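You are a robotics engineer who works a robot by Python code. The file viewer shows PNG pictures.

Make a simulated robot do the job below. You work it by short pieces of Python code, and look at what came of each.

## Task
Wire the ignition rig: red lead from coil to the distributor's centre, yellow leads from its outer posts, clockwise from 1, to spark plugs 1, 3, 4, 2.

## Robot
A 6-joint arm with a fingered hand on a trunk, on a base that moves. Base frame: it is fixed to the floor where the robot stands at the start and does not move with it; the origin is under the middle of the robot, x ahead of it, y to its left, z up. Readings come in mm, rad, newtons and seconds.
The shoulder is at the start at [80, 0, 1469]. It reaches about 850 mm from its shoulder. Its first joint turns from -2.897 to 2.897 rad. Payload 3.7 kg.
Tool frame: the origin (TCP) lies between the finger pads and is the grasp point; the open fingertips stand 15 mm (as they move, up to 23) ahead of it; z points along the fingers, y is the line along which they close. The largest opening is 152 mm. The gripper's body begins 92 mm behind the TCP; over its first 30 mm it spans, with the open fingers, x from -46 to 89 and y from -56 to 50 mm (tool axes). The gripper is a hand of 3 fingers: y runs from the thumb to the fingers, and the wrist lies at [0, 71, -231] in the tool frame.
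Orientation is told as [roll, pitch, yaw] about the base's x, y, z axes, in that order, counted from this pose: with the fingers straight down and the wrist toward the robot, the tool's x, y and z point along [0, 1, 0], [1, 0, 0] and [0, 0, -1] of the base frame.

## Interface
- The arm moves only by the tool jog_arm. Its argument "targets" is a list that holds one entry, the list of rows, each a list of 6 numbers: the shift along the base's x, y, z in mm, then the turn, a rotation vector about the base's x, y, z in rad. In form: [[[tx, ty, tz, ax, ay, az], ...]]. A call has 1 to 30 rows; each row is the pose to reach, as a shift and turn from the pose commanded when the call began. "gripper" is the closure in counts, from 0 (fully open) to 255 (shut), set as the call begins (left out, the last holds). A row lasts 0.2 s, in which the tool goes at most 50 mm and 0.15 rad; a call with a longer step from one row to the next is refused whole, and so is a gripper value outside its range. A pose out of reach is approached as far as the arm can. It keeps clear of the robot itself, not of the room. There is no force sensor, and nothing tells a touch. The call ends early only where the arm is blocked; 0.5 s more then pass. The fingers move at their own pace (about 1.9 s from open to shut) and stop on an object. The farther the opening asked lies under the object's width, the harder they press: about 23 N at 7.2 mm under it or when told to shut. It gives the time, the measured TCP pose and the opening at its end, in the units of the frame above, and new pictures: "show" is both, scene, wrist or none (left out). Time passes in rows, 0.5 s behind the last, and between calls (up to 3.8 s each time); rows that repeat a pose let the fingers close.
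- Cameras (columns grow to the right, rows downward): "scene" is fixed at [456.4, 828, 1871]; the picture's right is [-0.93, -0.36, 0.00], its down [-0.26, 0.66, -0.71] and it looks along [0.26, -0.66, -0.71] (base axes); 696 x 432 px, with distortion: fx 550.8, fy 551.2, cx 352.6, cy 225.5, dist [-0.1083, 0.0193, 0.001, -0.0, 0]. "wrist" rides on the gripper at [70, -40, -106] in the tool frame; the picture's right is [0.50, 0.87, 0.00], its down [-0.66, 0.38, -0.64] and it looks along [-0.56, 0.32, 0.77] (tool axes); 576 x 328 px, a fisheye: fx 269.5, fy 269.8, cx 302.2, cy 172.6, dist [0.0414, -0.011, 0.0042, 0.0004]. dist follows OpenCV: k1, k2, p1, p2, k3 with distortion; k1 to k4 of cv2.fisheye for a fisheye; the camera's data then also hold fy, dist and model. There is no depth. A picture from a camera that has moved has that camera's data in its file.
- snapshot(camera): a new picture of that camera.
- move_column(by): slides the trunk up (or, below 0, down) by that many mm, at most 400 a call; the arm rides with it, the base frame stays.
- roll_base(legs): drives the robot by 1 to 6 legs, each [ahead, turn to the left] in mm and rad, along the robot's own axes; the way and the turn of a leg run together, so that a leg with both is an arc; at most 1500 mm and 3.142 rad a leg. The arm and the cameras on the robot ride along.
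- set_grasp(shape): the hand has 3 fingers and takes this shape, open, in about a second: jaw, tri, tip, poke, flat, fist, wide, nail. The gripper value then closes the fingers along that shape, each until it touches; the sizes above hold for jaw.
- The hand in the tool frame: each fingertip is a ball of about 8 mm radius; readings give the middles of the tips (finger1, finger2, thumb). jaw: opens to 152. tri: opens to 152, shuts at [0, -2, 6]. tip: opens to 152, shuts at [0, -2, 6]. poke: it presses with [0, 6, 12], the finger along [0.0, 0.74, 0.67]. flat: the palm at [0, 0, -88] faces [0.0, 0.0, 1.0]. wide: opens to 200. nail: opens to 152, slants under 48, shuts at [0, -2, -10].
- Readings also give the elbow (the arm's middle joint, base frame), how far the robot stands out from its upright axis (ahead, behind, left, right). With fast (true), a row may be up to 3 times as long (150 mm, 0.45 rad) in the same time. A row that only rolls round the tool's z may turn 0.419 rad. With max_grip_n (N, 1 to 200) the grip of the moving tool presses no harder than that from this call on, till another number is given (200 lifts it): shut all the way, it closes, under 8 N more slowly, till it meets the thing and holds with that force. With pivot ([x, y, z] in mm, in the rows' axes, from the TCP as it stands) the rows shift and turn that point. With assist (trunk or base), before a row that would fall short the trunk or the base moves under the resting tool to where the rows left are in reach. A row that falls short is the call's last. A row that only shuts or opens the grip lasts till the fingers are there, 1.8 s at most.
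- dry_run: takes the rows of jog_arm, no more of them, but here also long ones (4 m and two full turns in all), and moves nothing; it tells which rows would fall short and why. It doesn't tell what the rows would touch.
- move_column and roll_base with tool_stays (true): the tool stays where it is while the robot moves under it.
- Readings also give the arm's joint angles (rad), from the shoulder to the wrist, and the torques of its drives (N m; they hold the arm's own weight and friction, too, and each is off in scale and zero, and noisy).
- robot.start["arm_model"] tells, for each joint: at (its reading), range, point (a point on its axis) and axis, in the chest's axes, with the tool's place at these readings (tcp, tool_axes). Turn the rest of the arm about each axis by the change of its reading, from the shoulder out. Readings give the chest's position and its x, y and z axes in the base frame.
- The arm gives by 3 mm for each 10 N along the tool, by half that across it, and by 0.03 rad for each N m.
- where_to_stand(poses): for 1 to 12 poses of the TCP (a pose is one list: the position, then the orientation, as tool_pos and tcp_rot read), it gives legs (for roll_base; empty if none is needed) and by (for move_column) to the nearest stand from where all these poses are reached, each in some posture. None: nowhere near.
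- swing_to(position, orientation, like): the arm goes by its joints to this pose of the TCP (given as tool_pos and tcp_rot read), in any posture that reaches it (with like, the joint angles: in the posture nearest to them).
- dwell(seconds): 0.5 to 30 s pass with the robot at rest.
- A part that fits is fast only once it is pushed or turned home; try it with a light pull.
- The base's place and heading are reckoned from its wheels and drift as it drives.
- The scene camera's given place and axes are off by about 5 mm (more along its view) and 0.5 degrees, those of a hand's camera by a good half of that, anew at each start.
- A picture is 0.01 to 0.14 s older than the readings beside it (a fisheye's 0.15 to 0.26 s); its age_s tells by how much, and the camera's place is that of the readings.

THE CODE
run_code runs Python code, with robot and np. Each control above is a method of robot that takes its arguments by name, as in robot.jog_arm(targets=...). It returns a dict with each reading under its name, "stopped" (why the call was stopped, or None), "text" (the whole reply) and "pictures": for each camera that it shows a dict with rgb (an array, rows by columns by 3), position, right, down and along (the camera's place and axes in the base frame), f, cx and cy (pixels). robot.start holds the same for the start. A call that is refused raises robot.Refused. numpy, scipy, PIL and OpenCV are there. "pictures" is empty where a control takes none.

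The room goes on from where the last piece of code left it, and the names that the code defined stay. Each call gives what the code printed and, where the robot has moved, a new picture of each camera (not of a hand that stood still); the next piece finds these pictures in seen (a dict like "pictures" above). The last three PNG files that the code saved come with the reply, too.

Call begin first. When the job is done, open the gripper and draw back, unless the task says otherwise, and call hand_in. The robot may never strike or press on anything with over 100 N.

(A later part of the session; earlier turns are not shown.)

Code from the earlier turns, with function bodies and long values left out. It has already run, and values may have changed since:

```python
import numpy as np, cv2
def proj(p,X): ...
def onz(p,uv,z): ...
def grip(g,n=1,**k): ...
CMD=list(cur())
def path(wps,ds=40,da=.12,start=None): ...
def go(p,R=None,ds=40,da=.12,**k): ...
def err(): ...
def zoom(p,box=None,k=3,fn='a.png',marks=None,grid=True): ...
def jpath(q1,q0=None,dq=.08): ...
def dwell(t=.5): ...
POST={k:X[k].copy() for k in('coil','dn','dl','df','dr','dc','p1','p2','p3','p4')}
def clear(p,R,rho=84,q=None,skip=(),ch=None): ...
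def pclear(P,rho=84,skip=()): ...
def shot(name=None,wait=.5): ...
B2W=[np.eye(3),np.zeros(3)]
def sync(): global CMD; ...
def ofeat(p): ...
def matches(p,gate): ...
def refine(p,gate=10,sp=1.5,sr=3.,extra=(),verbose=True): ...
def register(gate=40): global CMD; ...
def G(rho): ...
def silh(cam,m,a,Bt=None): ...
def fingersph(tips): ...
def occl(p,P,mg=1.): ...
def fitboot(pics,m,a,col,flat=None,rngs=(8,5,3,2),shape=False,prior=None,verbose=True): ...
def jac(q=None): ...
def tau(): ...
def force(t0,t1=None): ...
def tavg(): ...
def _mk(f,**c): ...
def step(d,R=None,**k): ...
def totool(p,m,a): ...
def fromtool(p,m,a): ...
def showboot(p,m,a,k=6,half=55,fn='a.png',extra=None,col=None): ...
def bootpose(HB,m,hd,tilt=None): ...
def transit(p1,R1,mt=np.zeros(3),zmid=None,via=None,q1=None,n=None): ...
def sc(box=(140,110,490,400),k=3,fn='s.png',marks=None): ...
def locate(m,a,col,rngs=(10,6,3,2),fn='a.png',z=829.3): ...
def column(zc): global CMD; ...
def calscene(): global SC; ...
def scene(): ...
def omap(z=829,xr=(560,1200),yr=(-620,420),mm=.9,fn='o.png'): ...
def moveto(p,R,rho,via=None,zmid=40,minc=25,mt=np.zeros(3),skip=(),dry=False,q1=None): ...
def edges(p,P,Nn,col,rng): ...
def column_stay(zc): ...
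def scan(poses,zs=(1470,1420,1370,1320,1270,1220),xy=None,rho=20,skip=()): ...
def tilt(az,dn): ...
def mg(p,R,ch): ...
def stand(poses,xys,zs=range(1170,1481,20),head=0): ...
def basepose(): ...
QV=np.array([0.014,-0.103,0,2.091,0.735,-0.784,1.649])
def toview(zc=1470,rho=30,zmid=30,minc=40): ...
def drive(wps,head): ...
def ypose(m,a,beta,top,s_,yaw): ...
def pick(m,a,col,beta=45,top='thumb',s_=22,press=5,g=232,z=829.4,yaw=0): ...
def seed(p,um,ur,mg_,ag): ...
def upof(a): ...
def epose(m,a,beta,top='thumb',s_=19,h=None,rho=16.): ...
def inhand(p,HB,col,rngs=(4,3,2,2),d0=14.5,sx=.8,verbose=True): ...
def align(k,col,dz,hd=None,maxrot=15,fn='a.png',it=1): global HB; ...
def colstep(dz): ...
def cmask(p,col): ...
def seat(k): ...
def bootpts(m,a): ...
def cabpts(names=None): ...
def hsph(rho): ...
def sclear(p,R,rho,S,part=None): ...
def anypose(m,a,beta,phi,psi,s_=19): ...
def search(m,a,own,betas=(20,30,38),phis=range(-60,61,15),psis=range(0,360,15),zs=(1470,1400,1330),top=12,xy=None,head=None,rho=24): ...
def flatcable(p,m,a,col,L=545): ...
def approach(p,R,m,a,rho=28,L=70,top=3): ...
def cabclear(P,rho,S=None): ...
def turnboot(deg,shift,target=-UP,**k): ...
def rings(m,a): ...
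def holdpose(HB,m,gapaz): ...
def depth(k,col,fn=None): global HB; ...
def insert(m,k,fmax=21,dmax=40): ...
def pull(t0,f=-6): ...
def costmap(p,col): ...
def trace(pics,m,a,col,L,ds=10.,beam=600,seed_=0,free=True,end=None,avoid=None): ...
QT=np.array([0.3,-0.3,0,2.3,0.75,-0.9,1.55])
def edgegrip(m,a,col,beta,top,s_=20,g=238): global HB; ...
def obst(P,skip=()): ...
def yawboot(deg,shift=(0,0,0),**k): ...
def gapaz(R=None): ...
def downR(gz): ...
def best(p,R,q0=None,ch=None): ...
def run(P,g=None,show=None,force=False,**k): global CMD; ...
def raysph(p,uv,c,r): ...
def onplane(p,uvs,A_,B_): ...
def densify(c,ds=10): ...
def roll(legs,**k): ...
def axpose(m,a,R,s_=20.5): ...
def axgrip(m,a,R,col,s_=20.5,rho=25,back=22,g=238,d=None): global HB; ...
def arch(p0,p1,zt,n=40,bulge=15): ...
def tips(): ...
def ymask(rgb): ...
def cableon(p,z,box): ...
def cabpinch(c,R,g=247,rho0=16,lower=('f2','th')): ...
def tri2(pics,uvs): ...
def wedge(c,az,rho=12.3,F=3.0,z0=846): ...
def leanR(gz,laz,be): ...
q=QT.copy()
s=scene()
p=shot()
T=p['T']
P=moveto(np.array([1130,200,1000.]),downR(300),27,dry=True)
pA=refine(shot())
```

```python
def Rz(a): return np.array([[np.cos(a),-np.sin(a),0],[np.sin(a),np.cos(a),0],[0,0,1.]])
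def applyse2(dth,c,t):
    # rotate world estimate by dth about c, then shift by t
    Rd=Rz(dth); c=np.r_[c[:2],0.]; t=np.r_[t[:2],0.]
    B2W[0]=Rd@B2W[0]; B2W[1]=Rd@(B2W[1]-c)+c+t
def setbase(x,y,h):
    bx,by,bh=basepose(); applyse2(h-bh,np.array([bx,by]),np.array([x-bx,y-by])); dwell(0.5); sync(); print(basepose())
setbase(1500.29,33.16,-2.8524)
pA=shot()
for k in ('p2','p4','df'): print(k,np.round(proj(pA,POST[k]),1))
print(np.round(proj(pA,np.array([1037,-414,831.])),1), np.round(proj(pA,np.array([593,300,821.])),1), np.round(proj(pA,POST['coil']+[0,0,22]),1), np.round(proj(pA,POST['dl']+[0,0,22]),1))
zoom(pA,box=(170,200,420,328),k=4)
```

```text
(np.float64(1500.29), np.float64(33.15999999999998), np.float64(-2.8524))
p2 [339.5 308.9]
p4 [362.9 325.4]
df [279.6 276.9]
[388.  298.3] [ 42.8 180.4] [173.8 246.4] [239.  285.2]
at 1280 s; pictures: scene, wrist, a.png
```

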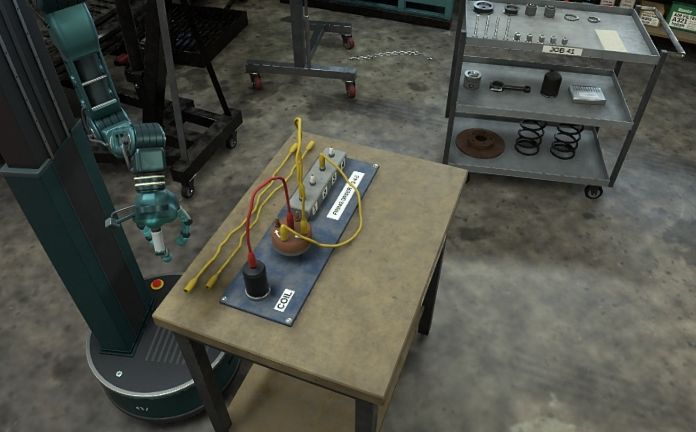

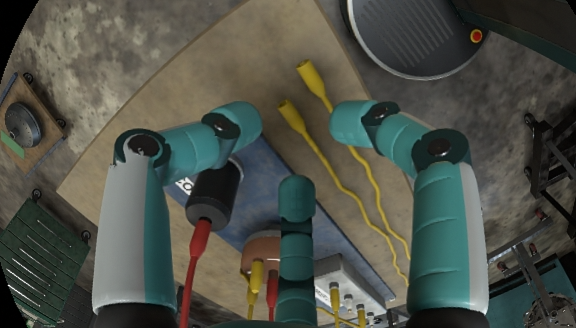

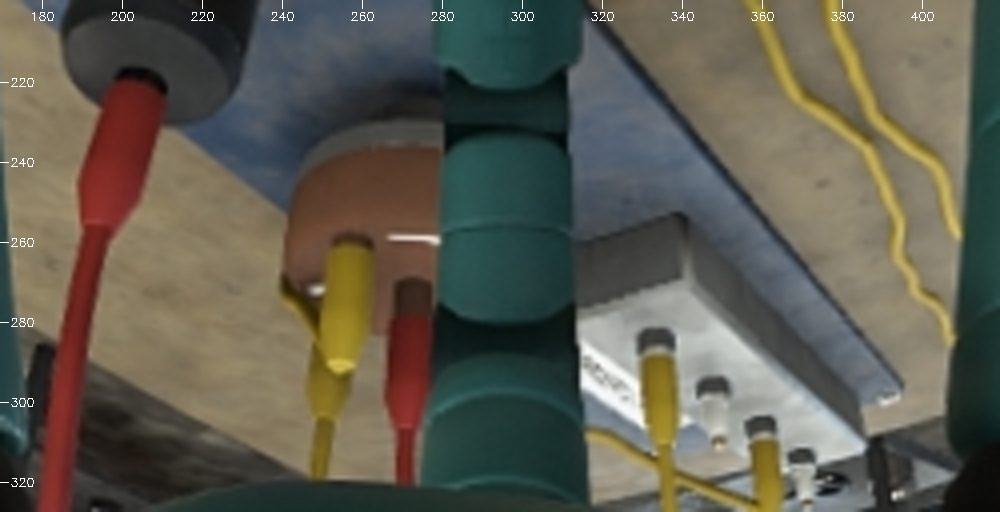

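```python
from scipy.optimize import least_squares
def manreg(p,LM):
    c=np.array(p['position'])
    def res(v):
        Rd=Rz(-v[0]); out=[]
        for X,uv in LM:
            Xq=Rd@(np.array(X,float)-np.r_[c[:2],0]-np.r_[v[1:],0])+np.r_[c[:2],0]
            out+=list(np.array(proj(p,Xq)).ravel()-uv)
        return out
    r=least_squares(res,[0,0,0.],x_scale=[.002,1,1]); print(np.round(r.x,3),np.round(r.fun,1))
    applyse2(r.x[0],c,r.x[1:]); dwell(0.5); sync(); print(basepose())
manreg(pA,[(POST['p2'],(349,311)),(POST['p4'],(371.5,325.5)),((1037,-414,831),(395,297)),((593,300,821),(56,191)),(POST['coil']+[0,0,22],(193.5,255.5)),(POST['dl']+[0,0,22],(254.5,289))])
P=moveto(np.array([1140,60,990.]),downR(255),27,dry=True); print(cabclear(P,27).min()); run(P)
p=shot(); zoom(p,k=2)
Xq,Xm=matches(p,12); print(len(Xq),np.round(np.median(Xm-Xq,0),1))
```

```text
[-0.02 -2.04 16.85] [ 1.  -0.6  0.9  0.3  1.3  1.7 -2.5 -1.  -0.5  1.2 -0.2  1.8]
(np.float64(1492.799097407632), np.float64(42.44534398775362), np.float64(-2.875525042890679))
Traceback (most recent call last):
  File "code215", line 13, in <module>
    P=moveto(np.array([1140,60,990.]),downR(255),27,dry=True); print(cabclear(P,27).min()); run(P)
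  File "code41", line 3, in moveto
    P=transit(np.array(p,float),R,mt,zmid=zmid,via=via,q1=q1);c=pclear(P,rho,skip);print('moveto',len(P),c)
  File "code30", line 6, in transit
    n=n or int(max(np.abs(q1-q0).max()/.06,cum[-1]/20,4));idx=[0,1,3,4,5,6];P=[];dq=np.zeros(6)
                          ~~^~~
TypeError: unsupported operand type(s) for -: 'NoneType' and 'float'
at 1281 s; pictures: scene, wrist
```

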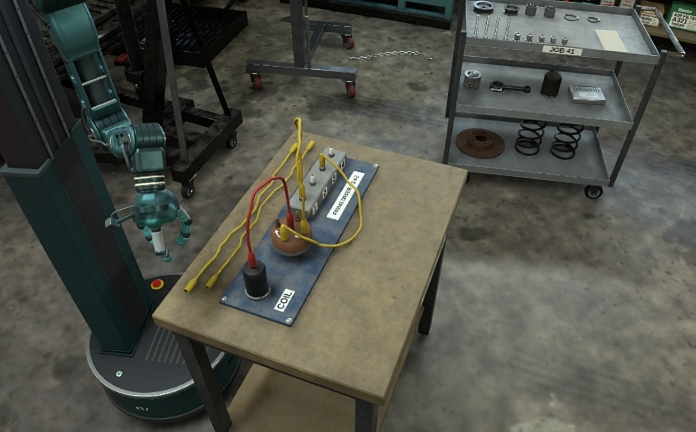

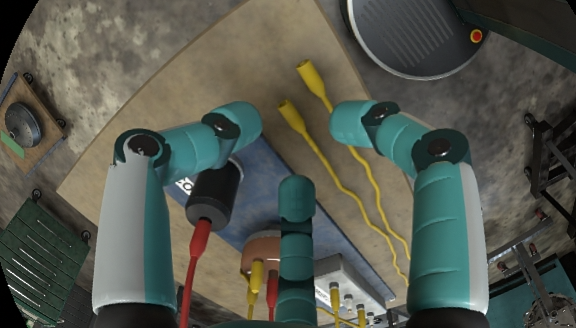

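```python
R=leanR(290,20,18)
P=moveto(np.array([1100,-20,975.]),R,27,dry=True); print(cabclear(P,27).min()); run(P)
p=shot(); zoom(p,k=2)
Xq,Xm=matches(p,12); print(len(Xq),np.round(np.median(Xm-Xq,0),1))
for k in ('p2','p4','df','dr'): print(k,np.round(proj(p,POST[k]),1))
```

```text
moveto 17 (np.float64(0.2), np.float64(0.1), (np.float64(102.8), 'df'))
104.0
23 [0.3 0.1 0. ]
p2 [335.8 223.5]
p4 [381.5 254.3]
df [194.2 148.6]
dr [207.8 180. ]
at 1285 s; pictures: scene, wrist, a.png
```

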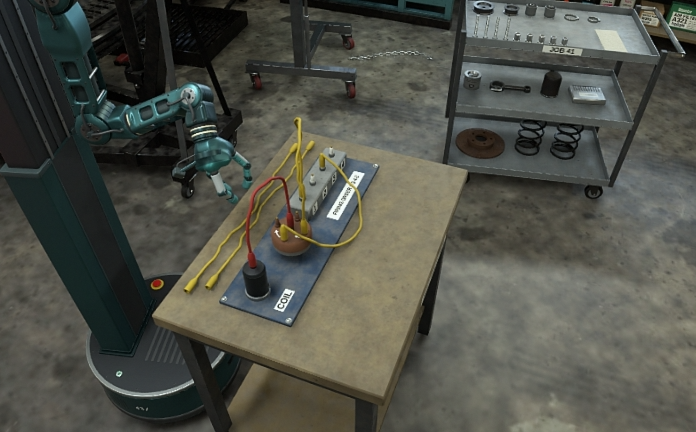

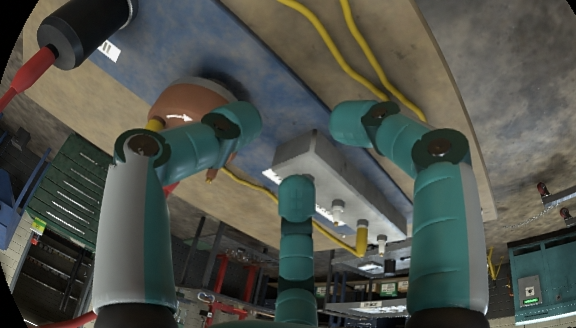

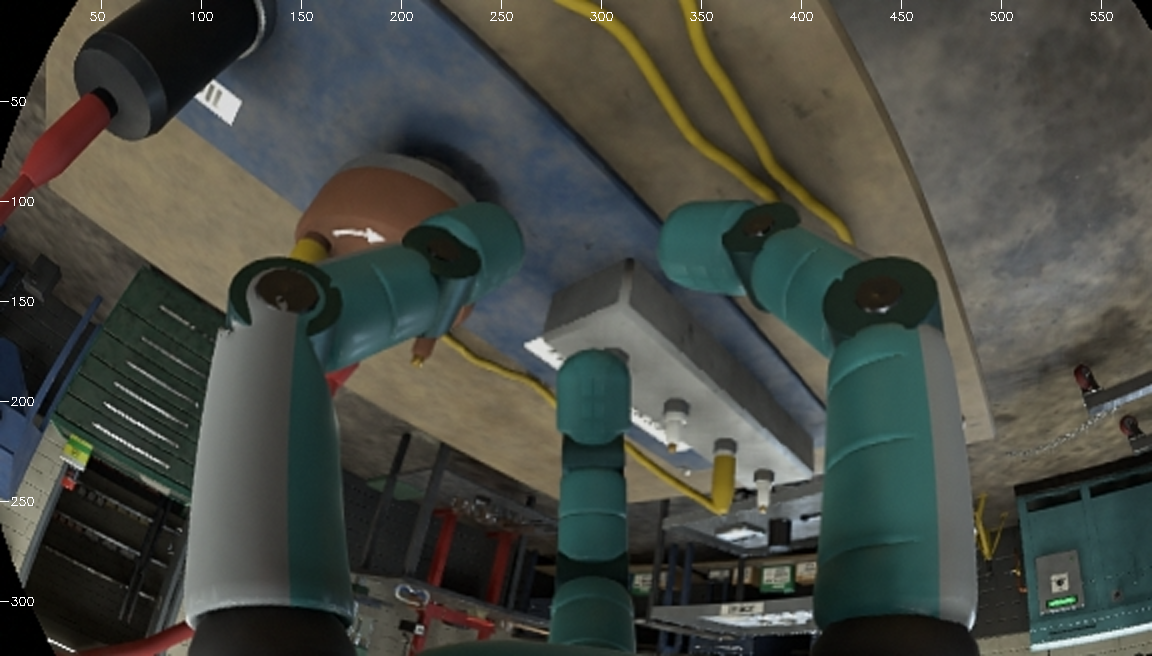

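```python
register(10); sync()
def wedge2(c,gz,lone,rho=12.3,F=3.0,z0=846):
    R=downR(gz); grip(G(rho))
    ctr=np.array([c[0],c[1]])-0.25*rho*np.array([np.cos(np.radians(lone)),np.sin(np.radians(lone))])
    go(np.r_[ctr,z0+10],R); go(np.r_[ctr,z0],R,ds=5); print('err',np.round(err()[0],1)); t0=tau()
    for z in np.arange(z0-3,829,-1.5):
        go(np.r_[ctr,z],R); f=force(t0); print(z,np.round(f[2],1),end=' | ')
        if f[2]>F: break
    print(tips()); return t0
P=moveto(np.array([1120,135,885.]),downR(298),27,dry=True,minc=15); print(cabclear(P,27).min()); run(P); sync()
p=shot(); zoom(p,k=2)
W=cableon(p,824.5,(1050,1175,40,230))
for y in range(50,220,10):
    k=(abs(W[:,1]-y)<3)
    for kk in (k&(W[:,0]<1105),k&(W[:,0]>=1105)):
        print(y,kk.sum(),np.round([W[kk,0].min(),W[kk,0].mean(),W[kk,0].max()],1) if kk.sum() else '',end='   ')
    print()
```

```text
register n 24 dtheta 5.0 shift [0.41 0.42 0.  ]
moveto 9 (np.float64(0.21), np.float64(0.13), (np.float64(50.0), 'table'))
106.0
50 3 [1082.4 1082.9 1083.2]   50 43 [1123.9 1127.3 1130.7]   
60 0    60 53 [1121.1 1125.  1129.3]   
70 0    70 53 [1118.2 1122.  1126.4]   
80 0    80 57 [1117.6 1121.2 1124.7]   
90 50 [1077.6 1081.  1084.4]   90 58 [1117.5 1121.1 1124.5]   
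100 60 [1076.9 1080.6 1084.2]   100 64 [1118.4 1121.9 1125.4]   
110 65 [1075.6 1080.  1083.9]   110 69 [1120.1 1123.9 1127.9]   
120 68 [1075.6 1079.5 1083.3]   120 77 [1121.3 1124.8 1128.3]   
130 20 [1076.5 1080.3 1083.1]   130 82 [1120.8 1124.5 1128. ]   
140 0    140 88 [1120.3 1124.  1127.5]   
150 0    150 93 [1120.1 1123.6 1127.1]   
160 14 [1082.3 1086.2 1088.2]   160 101 [1119.6 1123.3 1126.9]   
170 216 [1069.3 1079.  1088.4]   170 140 [1117.3 1123.1 1128.5]   
180 217 [1069.4 1079.4 1088.4]   180 250 [1114.1 1122.9 1131.4]   
190 0    190 275 [1114.2 1123.  1131.8]   
200 0    200 282 [1114.2 1123.2 1131.9]   
210 0    210 256 [1114.1 1122.8 1132. ]
at 1289 s; pictures: scene, wrist, a.png
```

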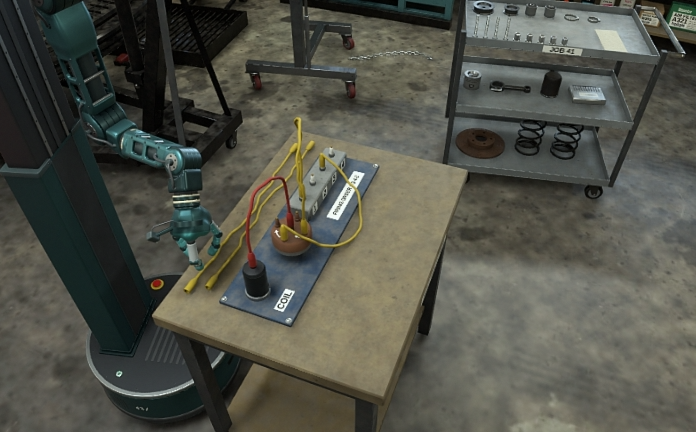

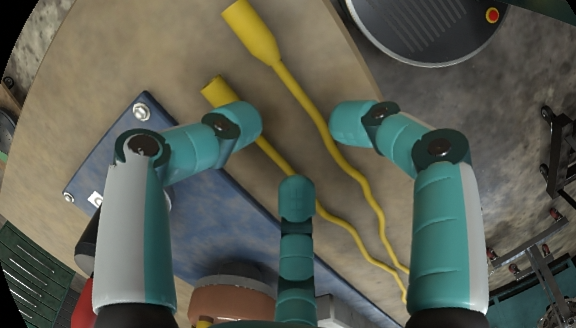

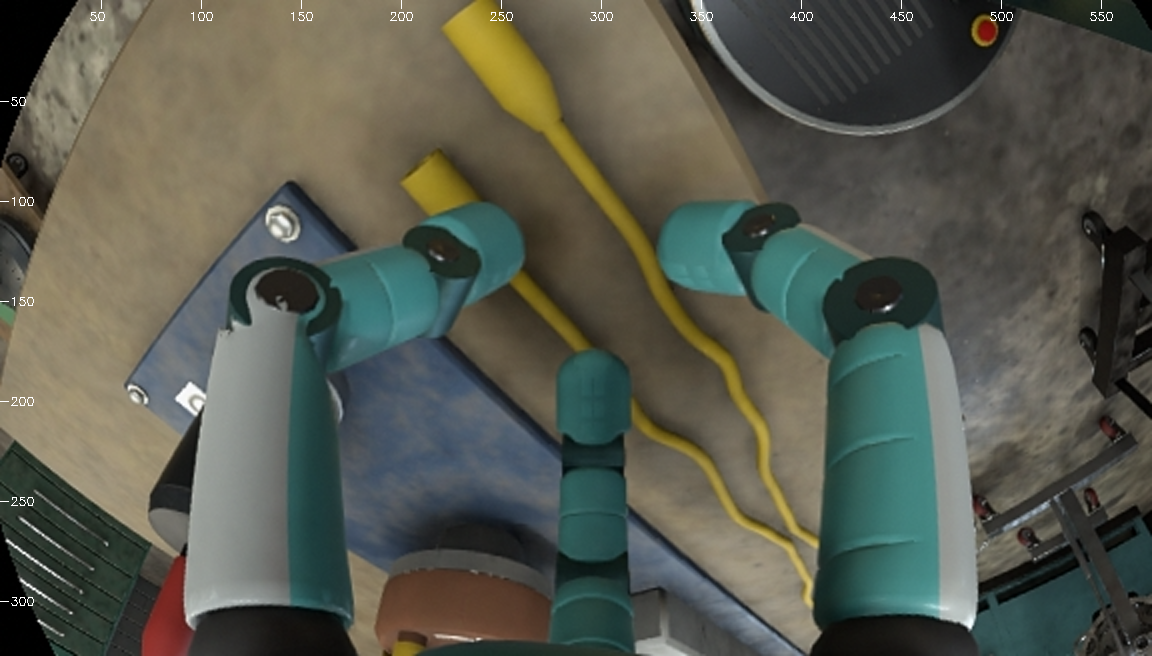

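```python
t0=wedge2([1123.6,109],294,-6,F=3.0); p=shot(); zoom(p,k=2,fn='b.png')
step([0,60,0],ds=5); print(np.round(force(t0),1),tips()); p=shot(); zoom(p,k=2); sc()
```

```text
err [-0.2 -3.   0.5]
843.0 -1.1 | 841.5 -0.2 | 840.0 -0.2 | 838.5 0.2 | 837.0 0.2 | 835.5 2.7 | 834.0 3.7 | [[10.9, 5.4, 5.6], [-10.4, 6.3, 6.1], [0.1, -13.1, 5.5]]
[ 0.5 -2.9  6.4] [[10.9, 5.4, 5.6], [-10.9, 6.6, 5.3], [0.2, -12.2, 5.8]]
at 1300 s; pictures: scene, wrist, b.png, a.png, s.png
```

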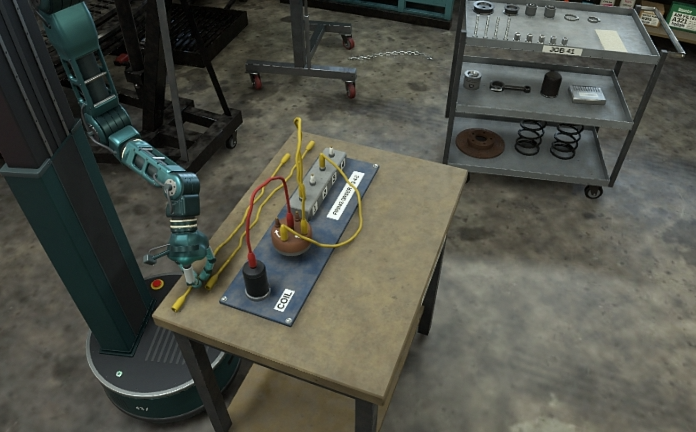

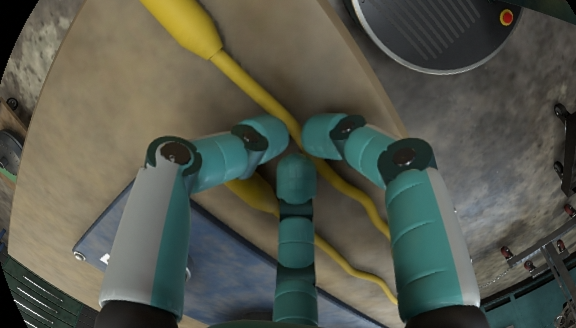

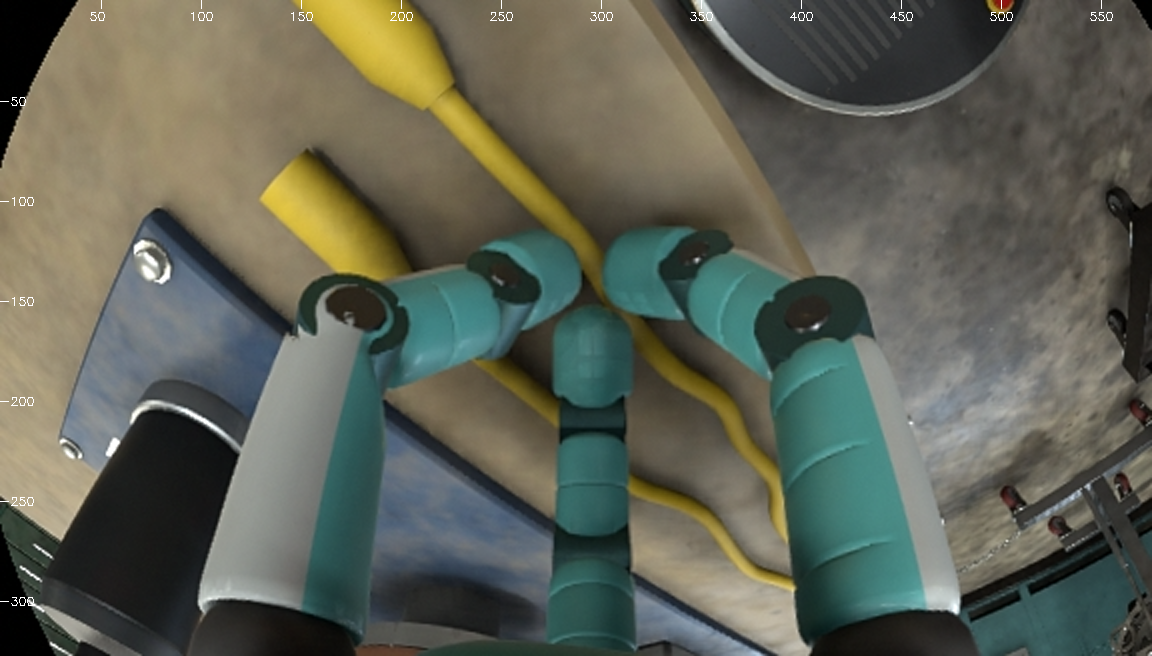

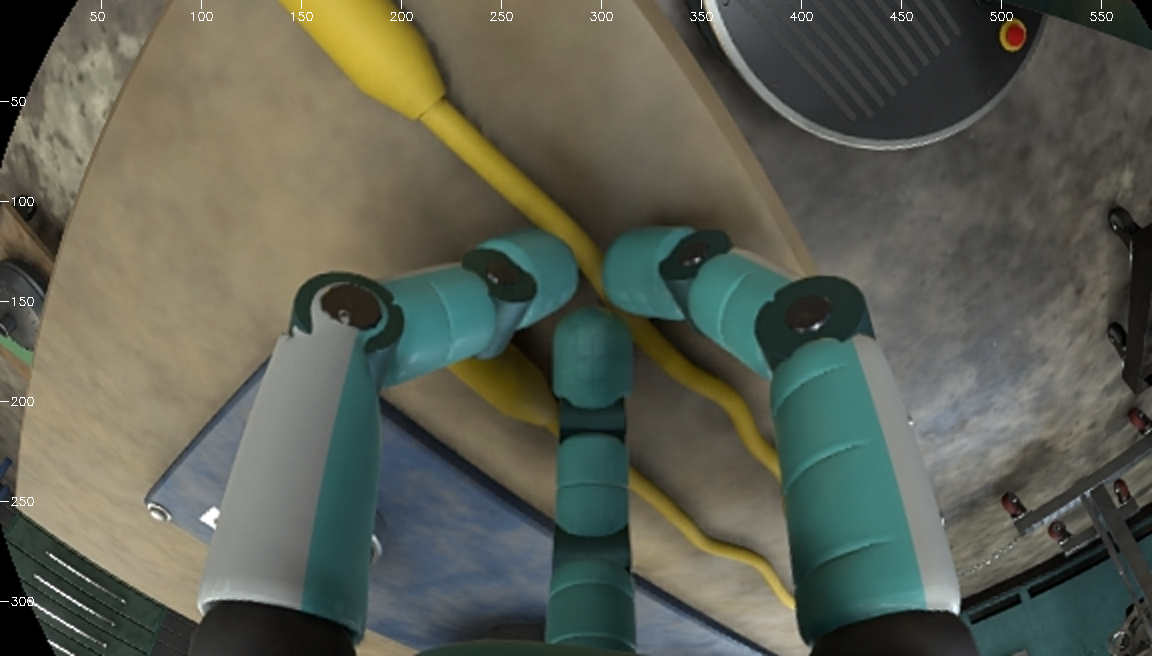

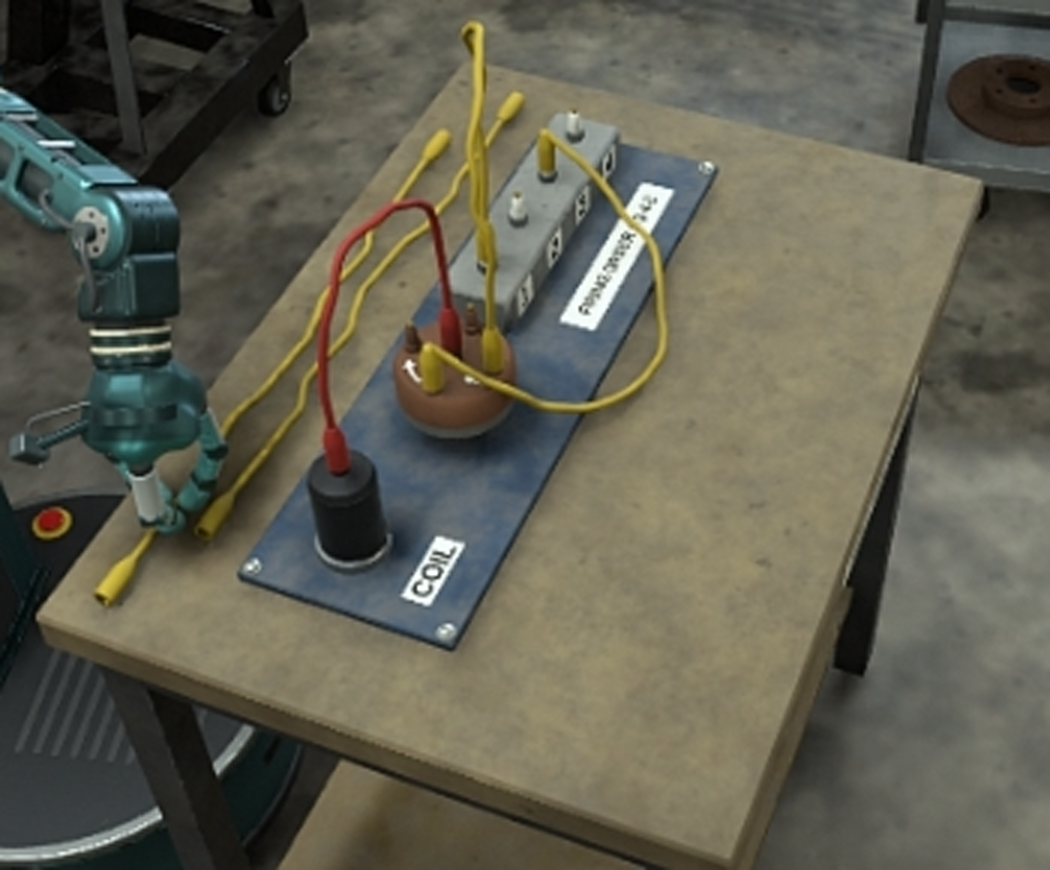

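```python
print([np.round(onz(p,uv,821.)[:2]).tolist() for uv in [(80,3),(45,75),(22,145),(12,215)]])
step([-4,62,0.5],ds=5); print(np.round(force(t0),1),tips()); p=shot(); zoom(p,k=2,fn='b.png')
step([-4,62,0],ds=5); print(np.round(force(t0),1),tips(),CMD[0],err()[0]); p=shot(); zoom(p,k=2); sc()
```

```text
[[1084.0, 298.0], [1028.0, 297.0], [946.0, 297.0], [791.0, 292.0]]
[ 0.5 -0.9  0.7] [[10.9, 5.4, 5.6], [-10.8, 7.0, 6.6], [0.0, -13.4, 6.4]]
[ 1.4 -2.5  2. ] [[10.9, 5.4, 5.6], [-11.0, 6.4, 6.2], [0.2, -12.5, 6.5]] [1112.54  293.32  834.5 ] [-0.85 -3.75  0.6 ]
at 1310 s; pictures: scene, wrist, b.png, a.png, s.png
```

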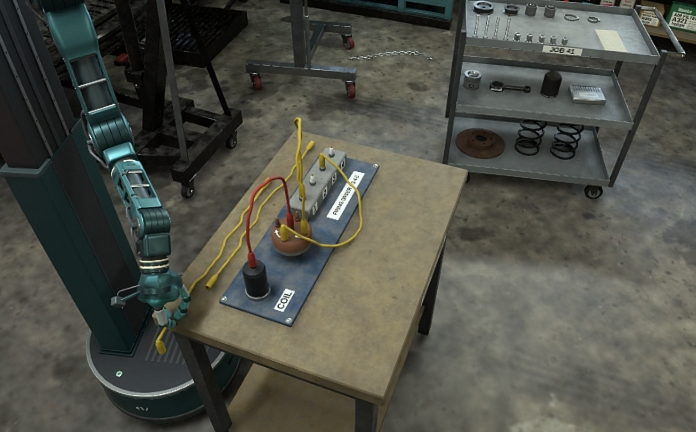

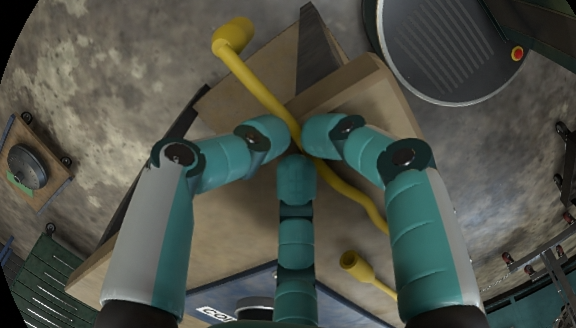

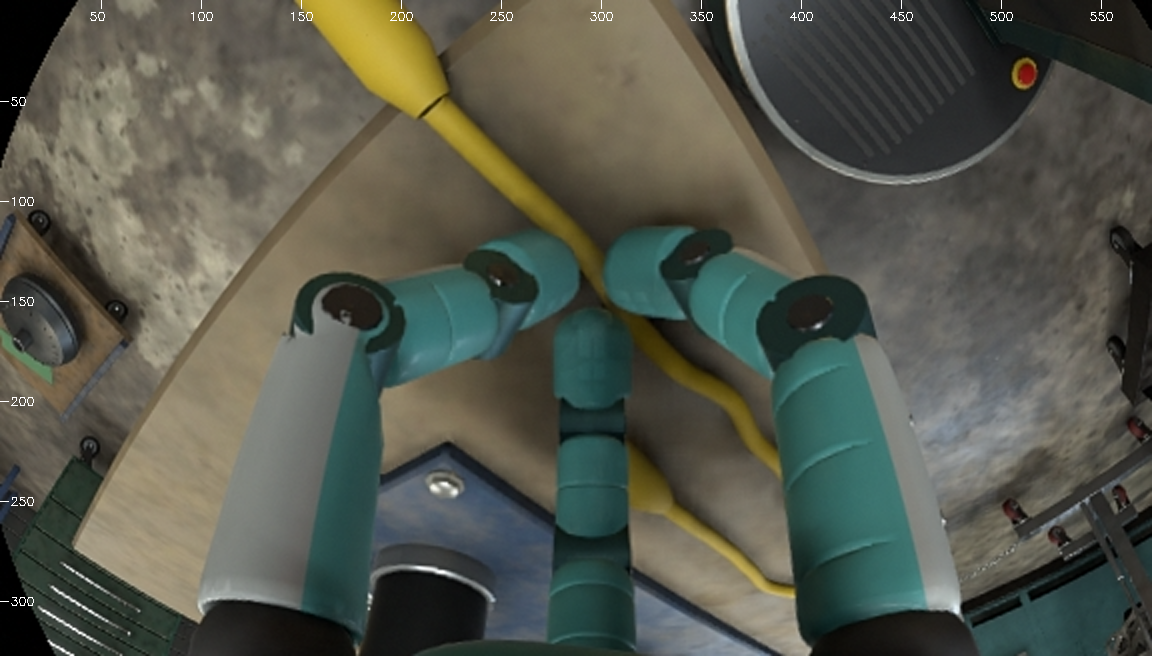

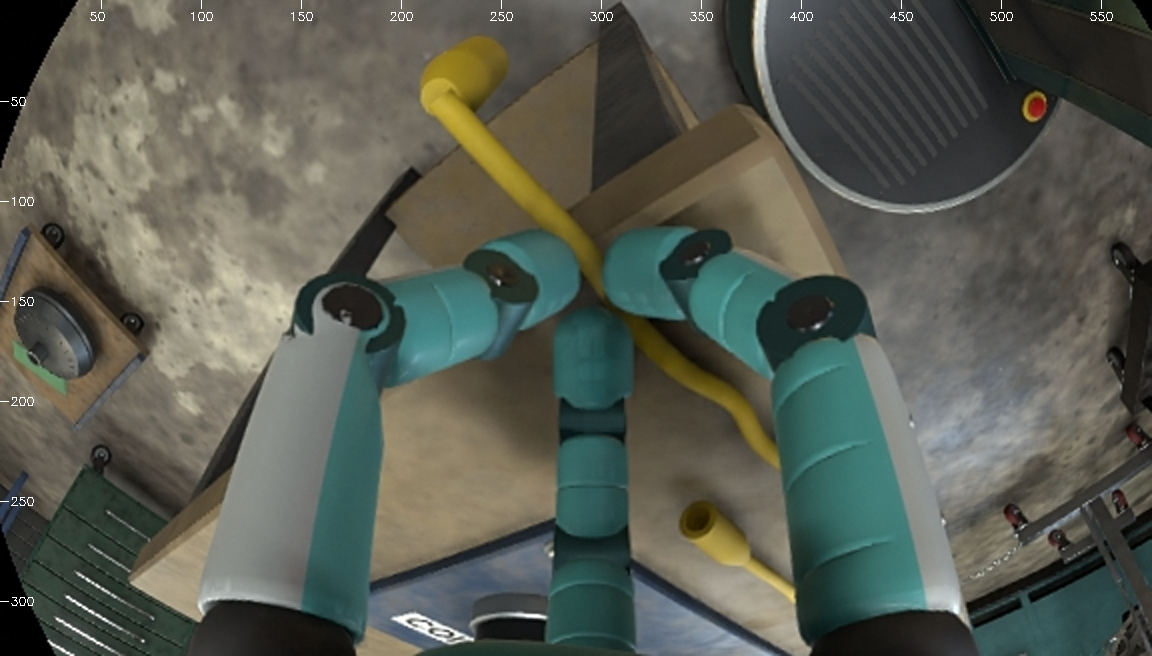

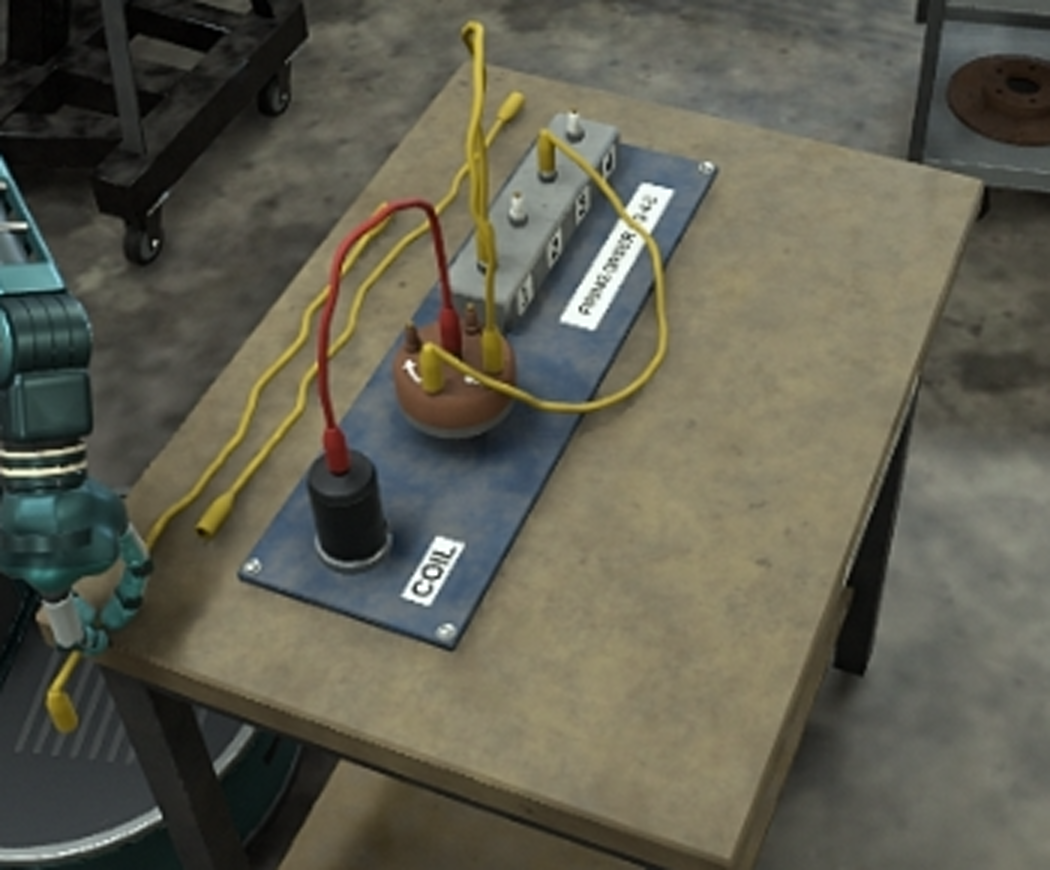

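```python
def hangfit(rt,gz):
    R=downR(gz); u=np.array([np.cos(np.radians(gz+210)),np.sin(np.radians(gz+210)),0]); w=np.array([np.cos(np.radians(gz+120)),np.sin(np.radians(gz+120)),0])
    go(np.r_[rt[:2],866.]+8*u,R); sync(); pA=shot(); go(np.r_[rt[:2],862.]-8*u-12*w,R); pB=shot(); go(np.r_[rt[:2],858.],R); pC=shot()
    mb,ab=fitboot([pA,pB,pC],rt-[0,0,43],np.array([0,0,-1.]),'y')[:2]; showboot(pC,mb,ab,col='y',fn='b.png')
    pp=axpose(mb,np.array([0,0,-1.]),R); pp=pp[0] if isinstance(pp,tuple) else pp
    print('clear',clear(pp,R,25)); return mb,ab
rt=onz(p,(220,47),822.); print(rt)
step([0,0,24],ds=5); grip(G(30))
mb,ab=hangfit(rt,274)
```

```text
[1113.96  351.09  822.  ]
boot [1111.65  350.8   774.26] [ 0.04  0.02 -1.  ] az 23.9 n [45, 43, 45] res 0.3 
clear (np.float64(12.5), 'table')
at 1317 s; pictures: scene, wrist, b.png
```

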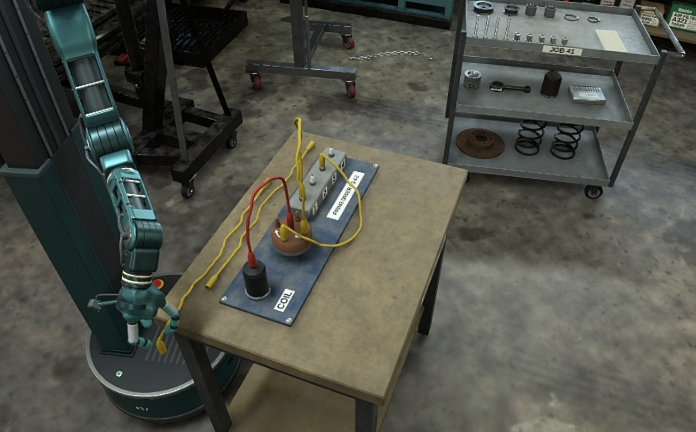

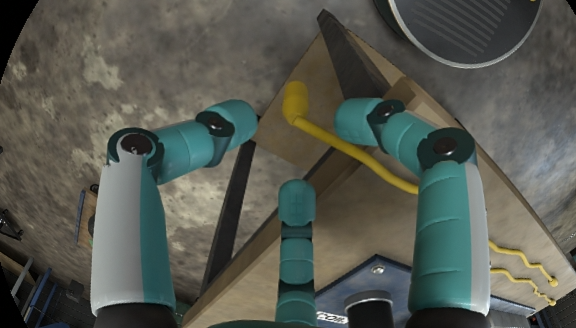

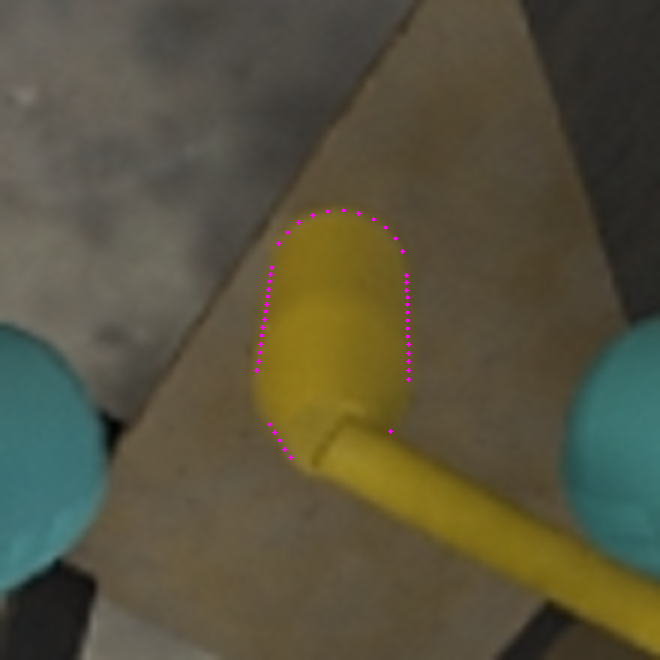

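```python
p=axgrip(mb,np.array([0,0,-1.]),downR(274),'y',s_=21.5)
```

```text
(np.float64(0.68), np.float64(0.08), (np.float64(21.9), 'table')) (np.float64(12.8), 'table')
boot [1112.63  351.43  778.21] [ 0.02  0.01 -1.  ] az 28.4 n [46] res 0.11 
F [-0.19  0.74 -1.26] [-0.44  1.04 -1.94]
boot [1112.88  350.46  777.21] [ 0.02  0.01 -1.  ] az 30.8 n [47] res 0.11 
resid [ 0.34 -1.16 -0.07]
14.8 [[14.1, 7.5, 5.4], [-12.5, 7.1, 5.2], [-0.4, -10.3, 5.2]] [-0.45  1.25 -1.96]
inhand m [ 0.15  4.58 23.34] a [-0.02  0.08  1.  ] beta 4.7 s [17.98 17.59 19.23] d [14.2  13.65 13.45] n 19 world [1112.77  347.72  781.64] [-0.02 -0.08 -1.  ]
at 1326 s; pictures: scene, wrist, a.png
```

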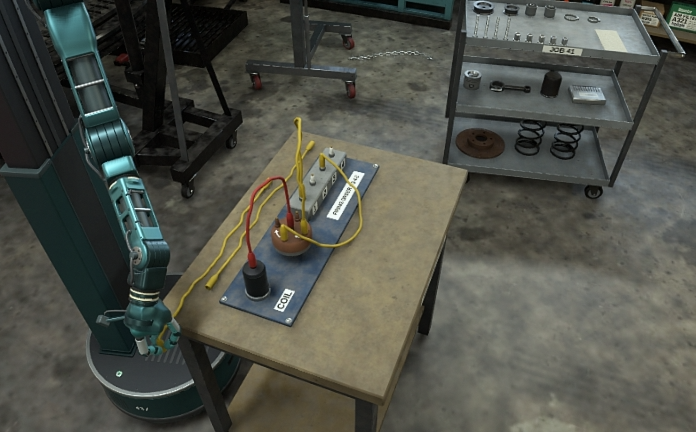

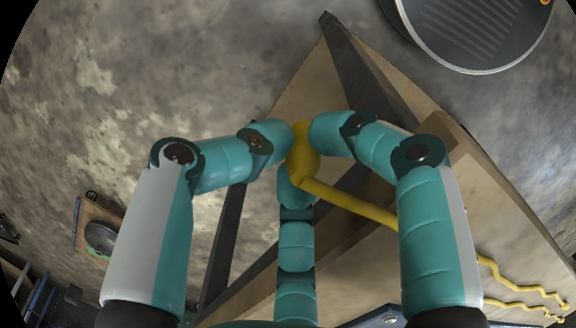

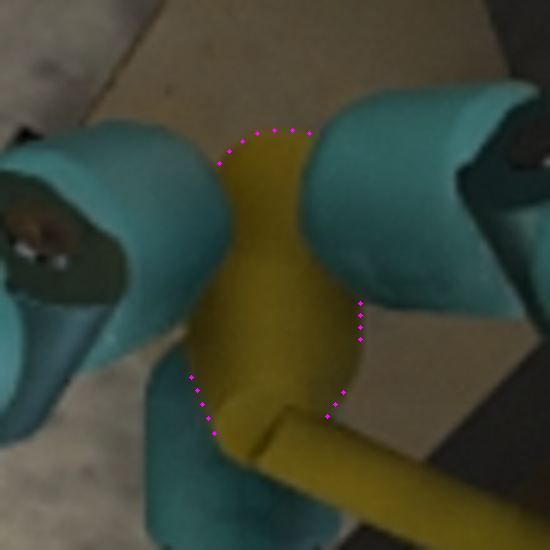

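```python
grip(G(22)); dwell(0.5); p=shot(); m3,a3=fitboot([p],np.array([1112.9,350.5,777.5]),np.array([0,0,-1.]),'y')[:2]
print(totool(p,m3) if False else p['T'][1].T@(m3-p['T'][0]))
step([0,-2.0,3]); grip(238); dwell(0.5); p=shot(); HB=inhand(p,(np.array([0,0,26.]),np.array([0,0,1.])),'y'); print(tips())
```

```text
boot [1113.75  348.99  779.07] [ 0.02 -0.03 -1.  ] az -58.1 n [40] res 0.14 
[ 1.17  3.43 25.95]
inhand m [-0.25 -1.14 26.52] a [-0.04  0.02  1.  ] beta 2.7 s [22.25 22.02 21.31] d [14.62 13.6  13.06] n 18 world [1112.23  349.59  781.43] [-0.04 -0.02 -1.  ]
[[12.7, 6.9, 4.7], [-10.6, 6.0, 3.9], [-0.3, -14.5, 5.4]]
at 1332 s; pictures: scene, wrist
```

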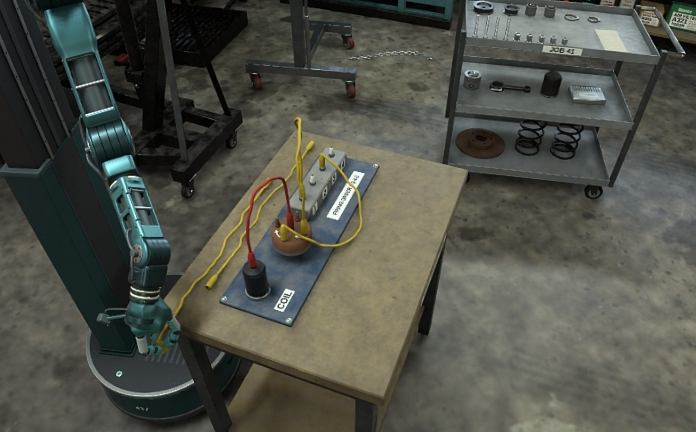

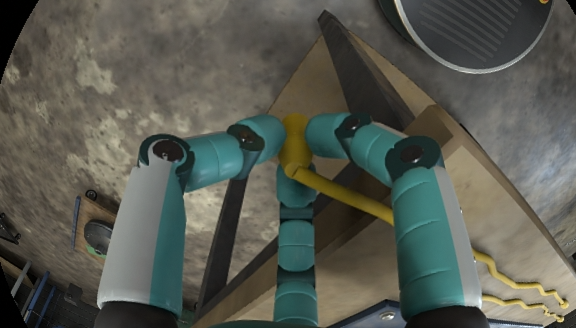

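```python
W=[(np.array([1112,350,900.]),downR(276))]+[holdpose(HB,np.array(q_,float),g_) for q_,g_ in (((1095,250,935),282),((1070,150,950),288))]
P=path(W,ds=15); print(pclear(P,14),cabclear(P,14).min()); run(P); p=shot(); HB=inhand(p,HB,'y'); sc(); zoom(p,k=2)
```

```text
(np.float64(0.4), np.float64(0.11), (np.float64(21.0), 'table')) 58.0
inhand m [ 1.41 -2.43 25.13] a [ 0.01 -0.06  1.  ] beta 3.2 s [20.78 22.12 19.06] d [14.16 13.84 13.22] n 16 world [1070.81  151.96  950.99] [ 0.03  0.08 -1.  ]
at 1338 s; pictures: scene, wrist, s.png, a.png
```

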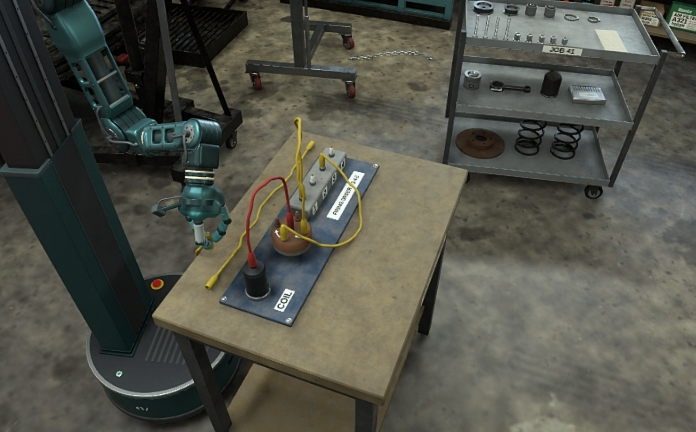

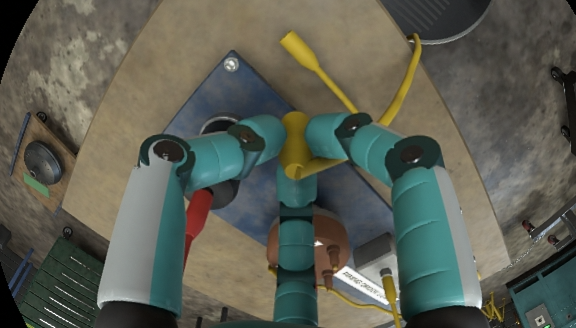

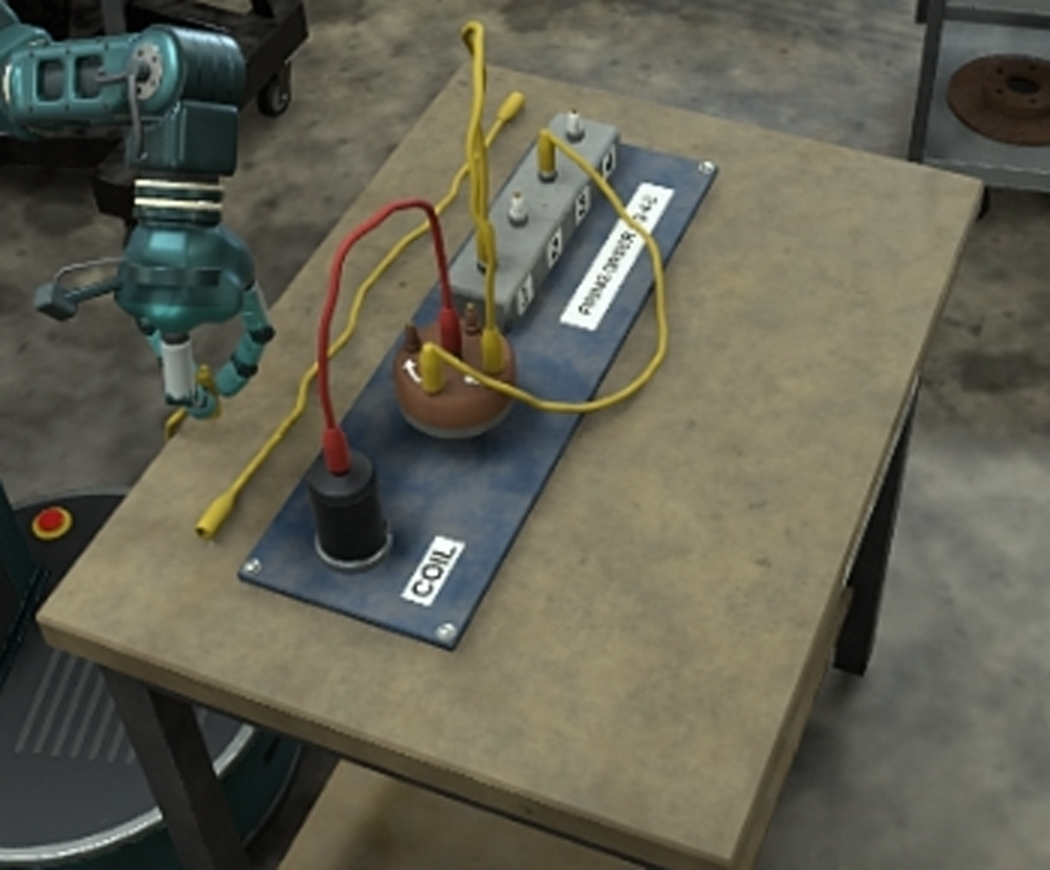

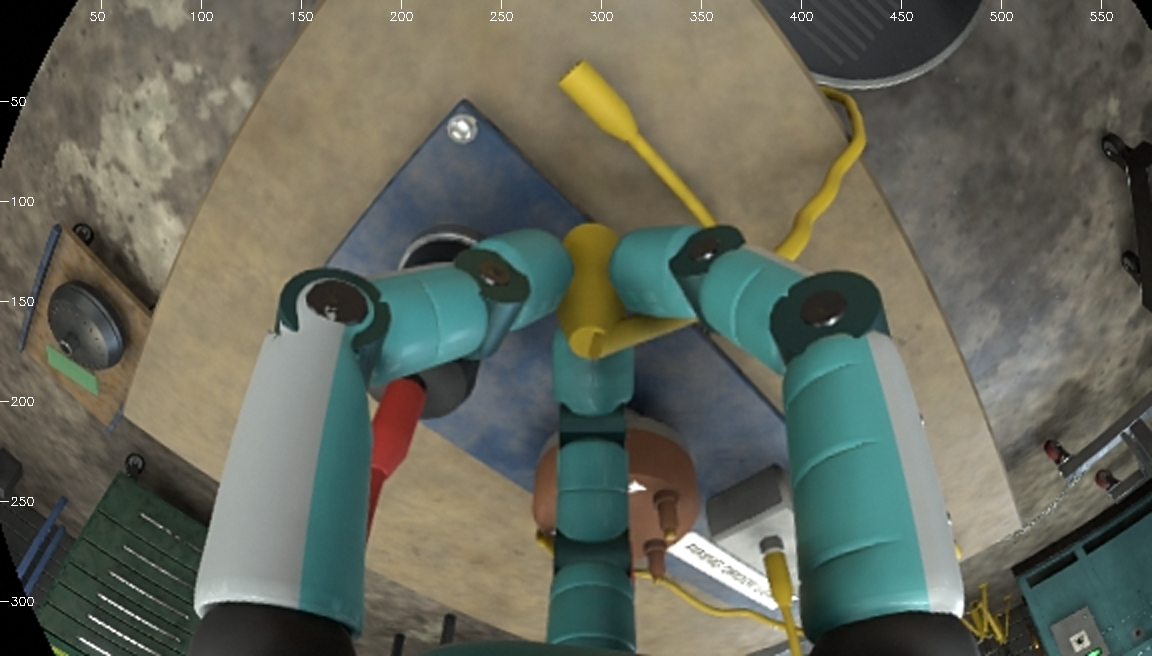

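```python
W=[holdpose(HB,np.array(q_,float),g_) for q_,g_ in (((1050,60,953),297),((1020,5,951),303))]
P=path(W,ds=12); print(pclear(P,14),cabclear(P,14).min()); run(P); sync(); p=refine(shot()); HB=inhand(p,HB,'y')
W=[holdpose(HB,POST['df']+[0,0,20],303)]
P=path(W,ds=8); print(pclear(P,14,('df',)),cabclear(P,14).min()); run(P); p=shot(); sc((140,100,400,340),k=4); zoom(p,k=2)
```

```text
(np.float64(0.35), np.float64(0.03), (np.float64(40.4), 'df')) 23.0
refine n 28 d [ 0.22 -0.07 -0.61  0.86  0.86  1.09] res 0.33 tcp shift [ 0.21 -0.03 -0.65]
inhand m [ 2.27 -2.53 24.8 ] a [ 0.04 -0.07  1.  ] beta 4.8 s [20.3  22.28 18.57] d [13.78 13.9  13.48] n 17 world [1020.94    5.07  949.39] [ 0.01  0.03 -1.  ]
(np.float64(0.38), np.float64(0.03), (np.float64(15.0), 'dc')) -12.0
at 1349 s; pictures: scene, wrist, s.png, a.png
```

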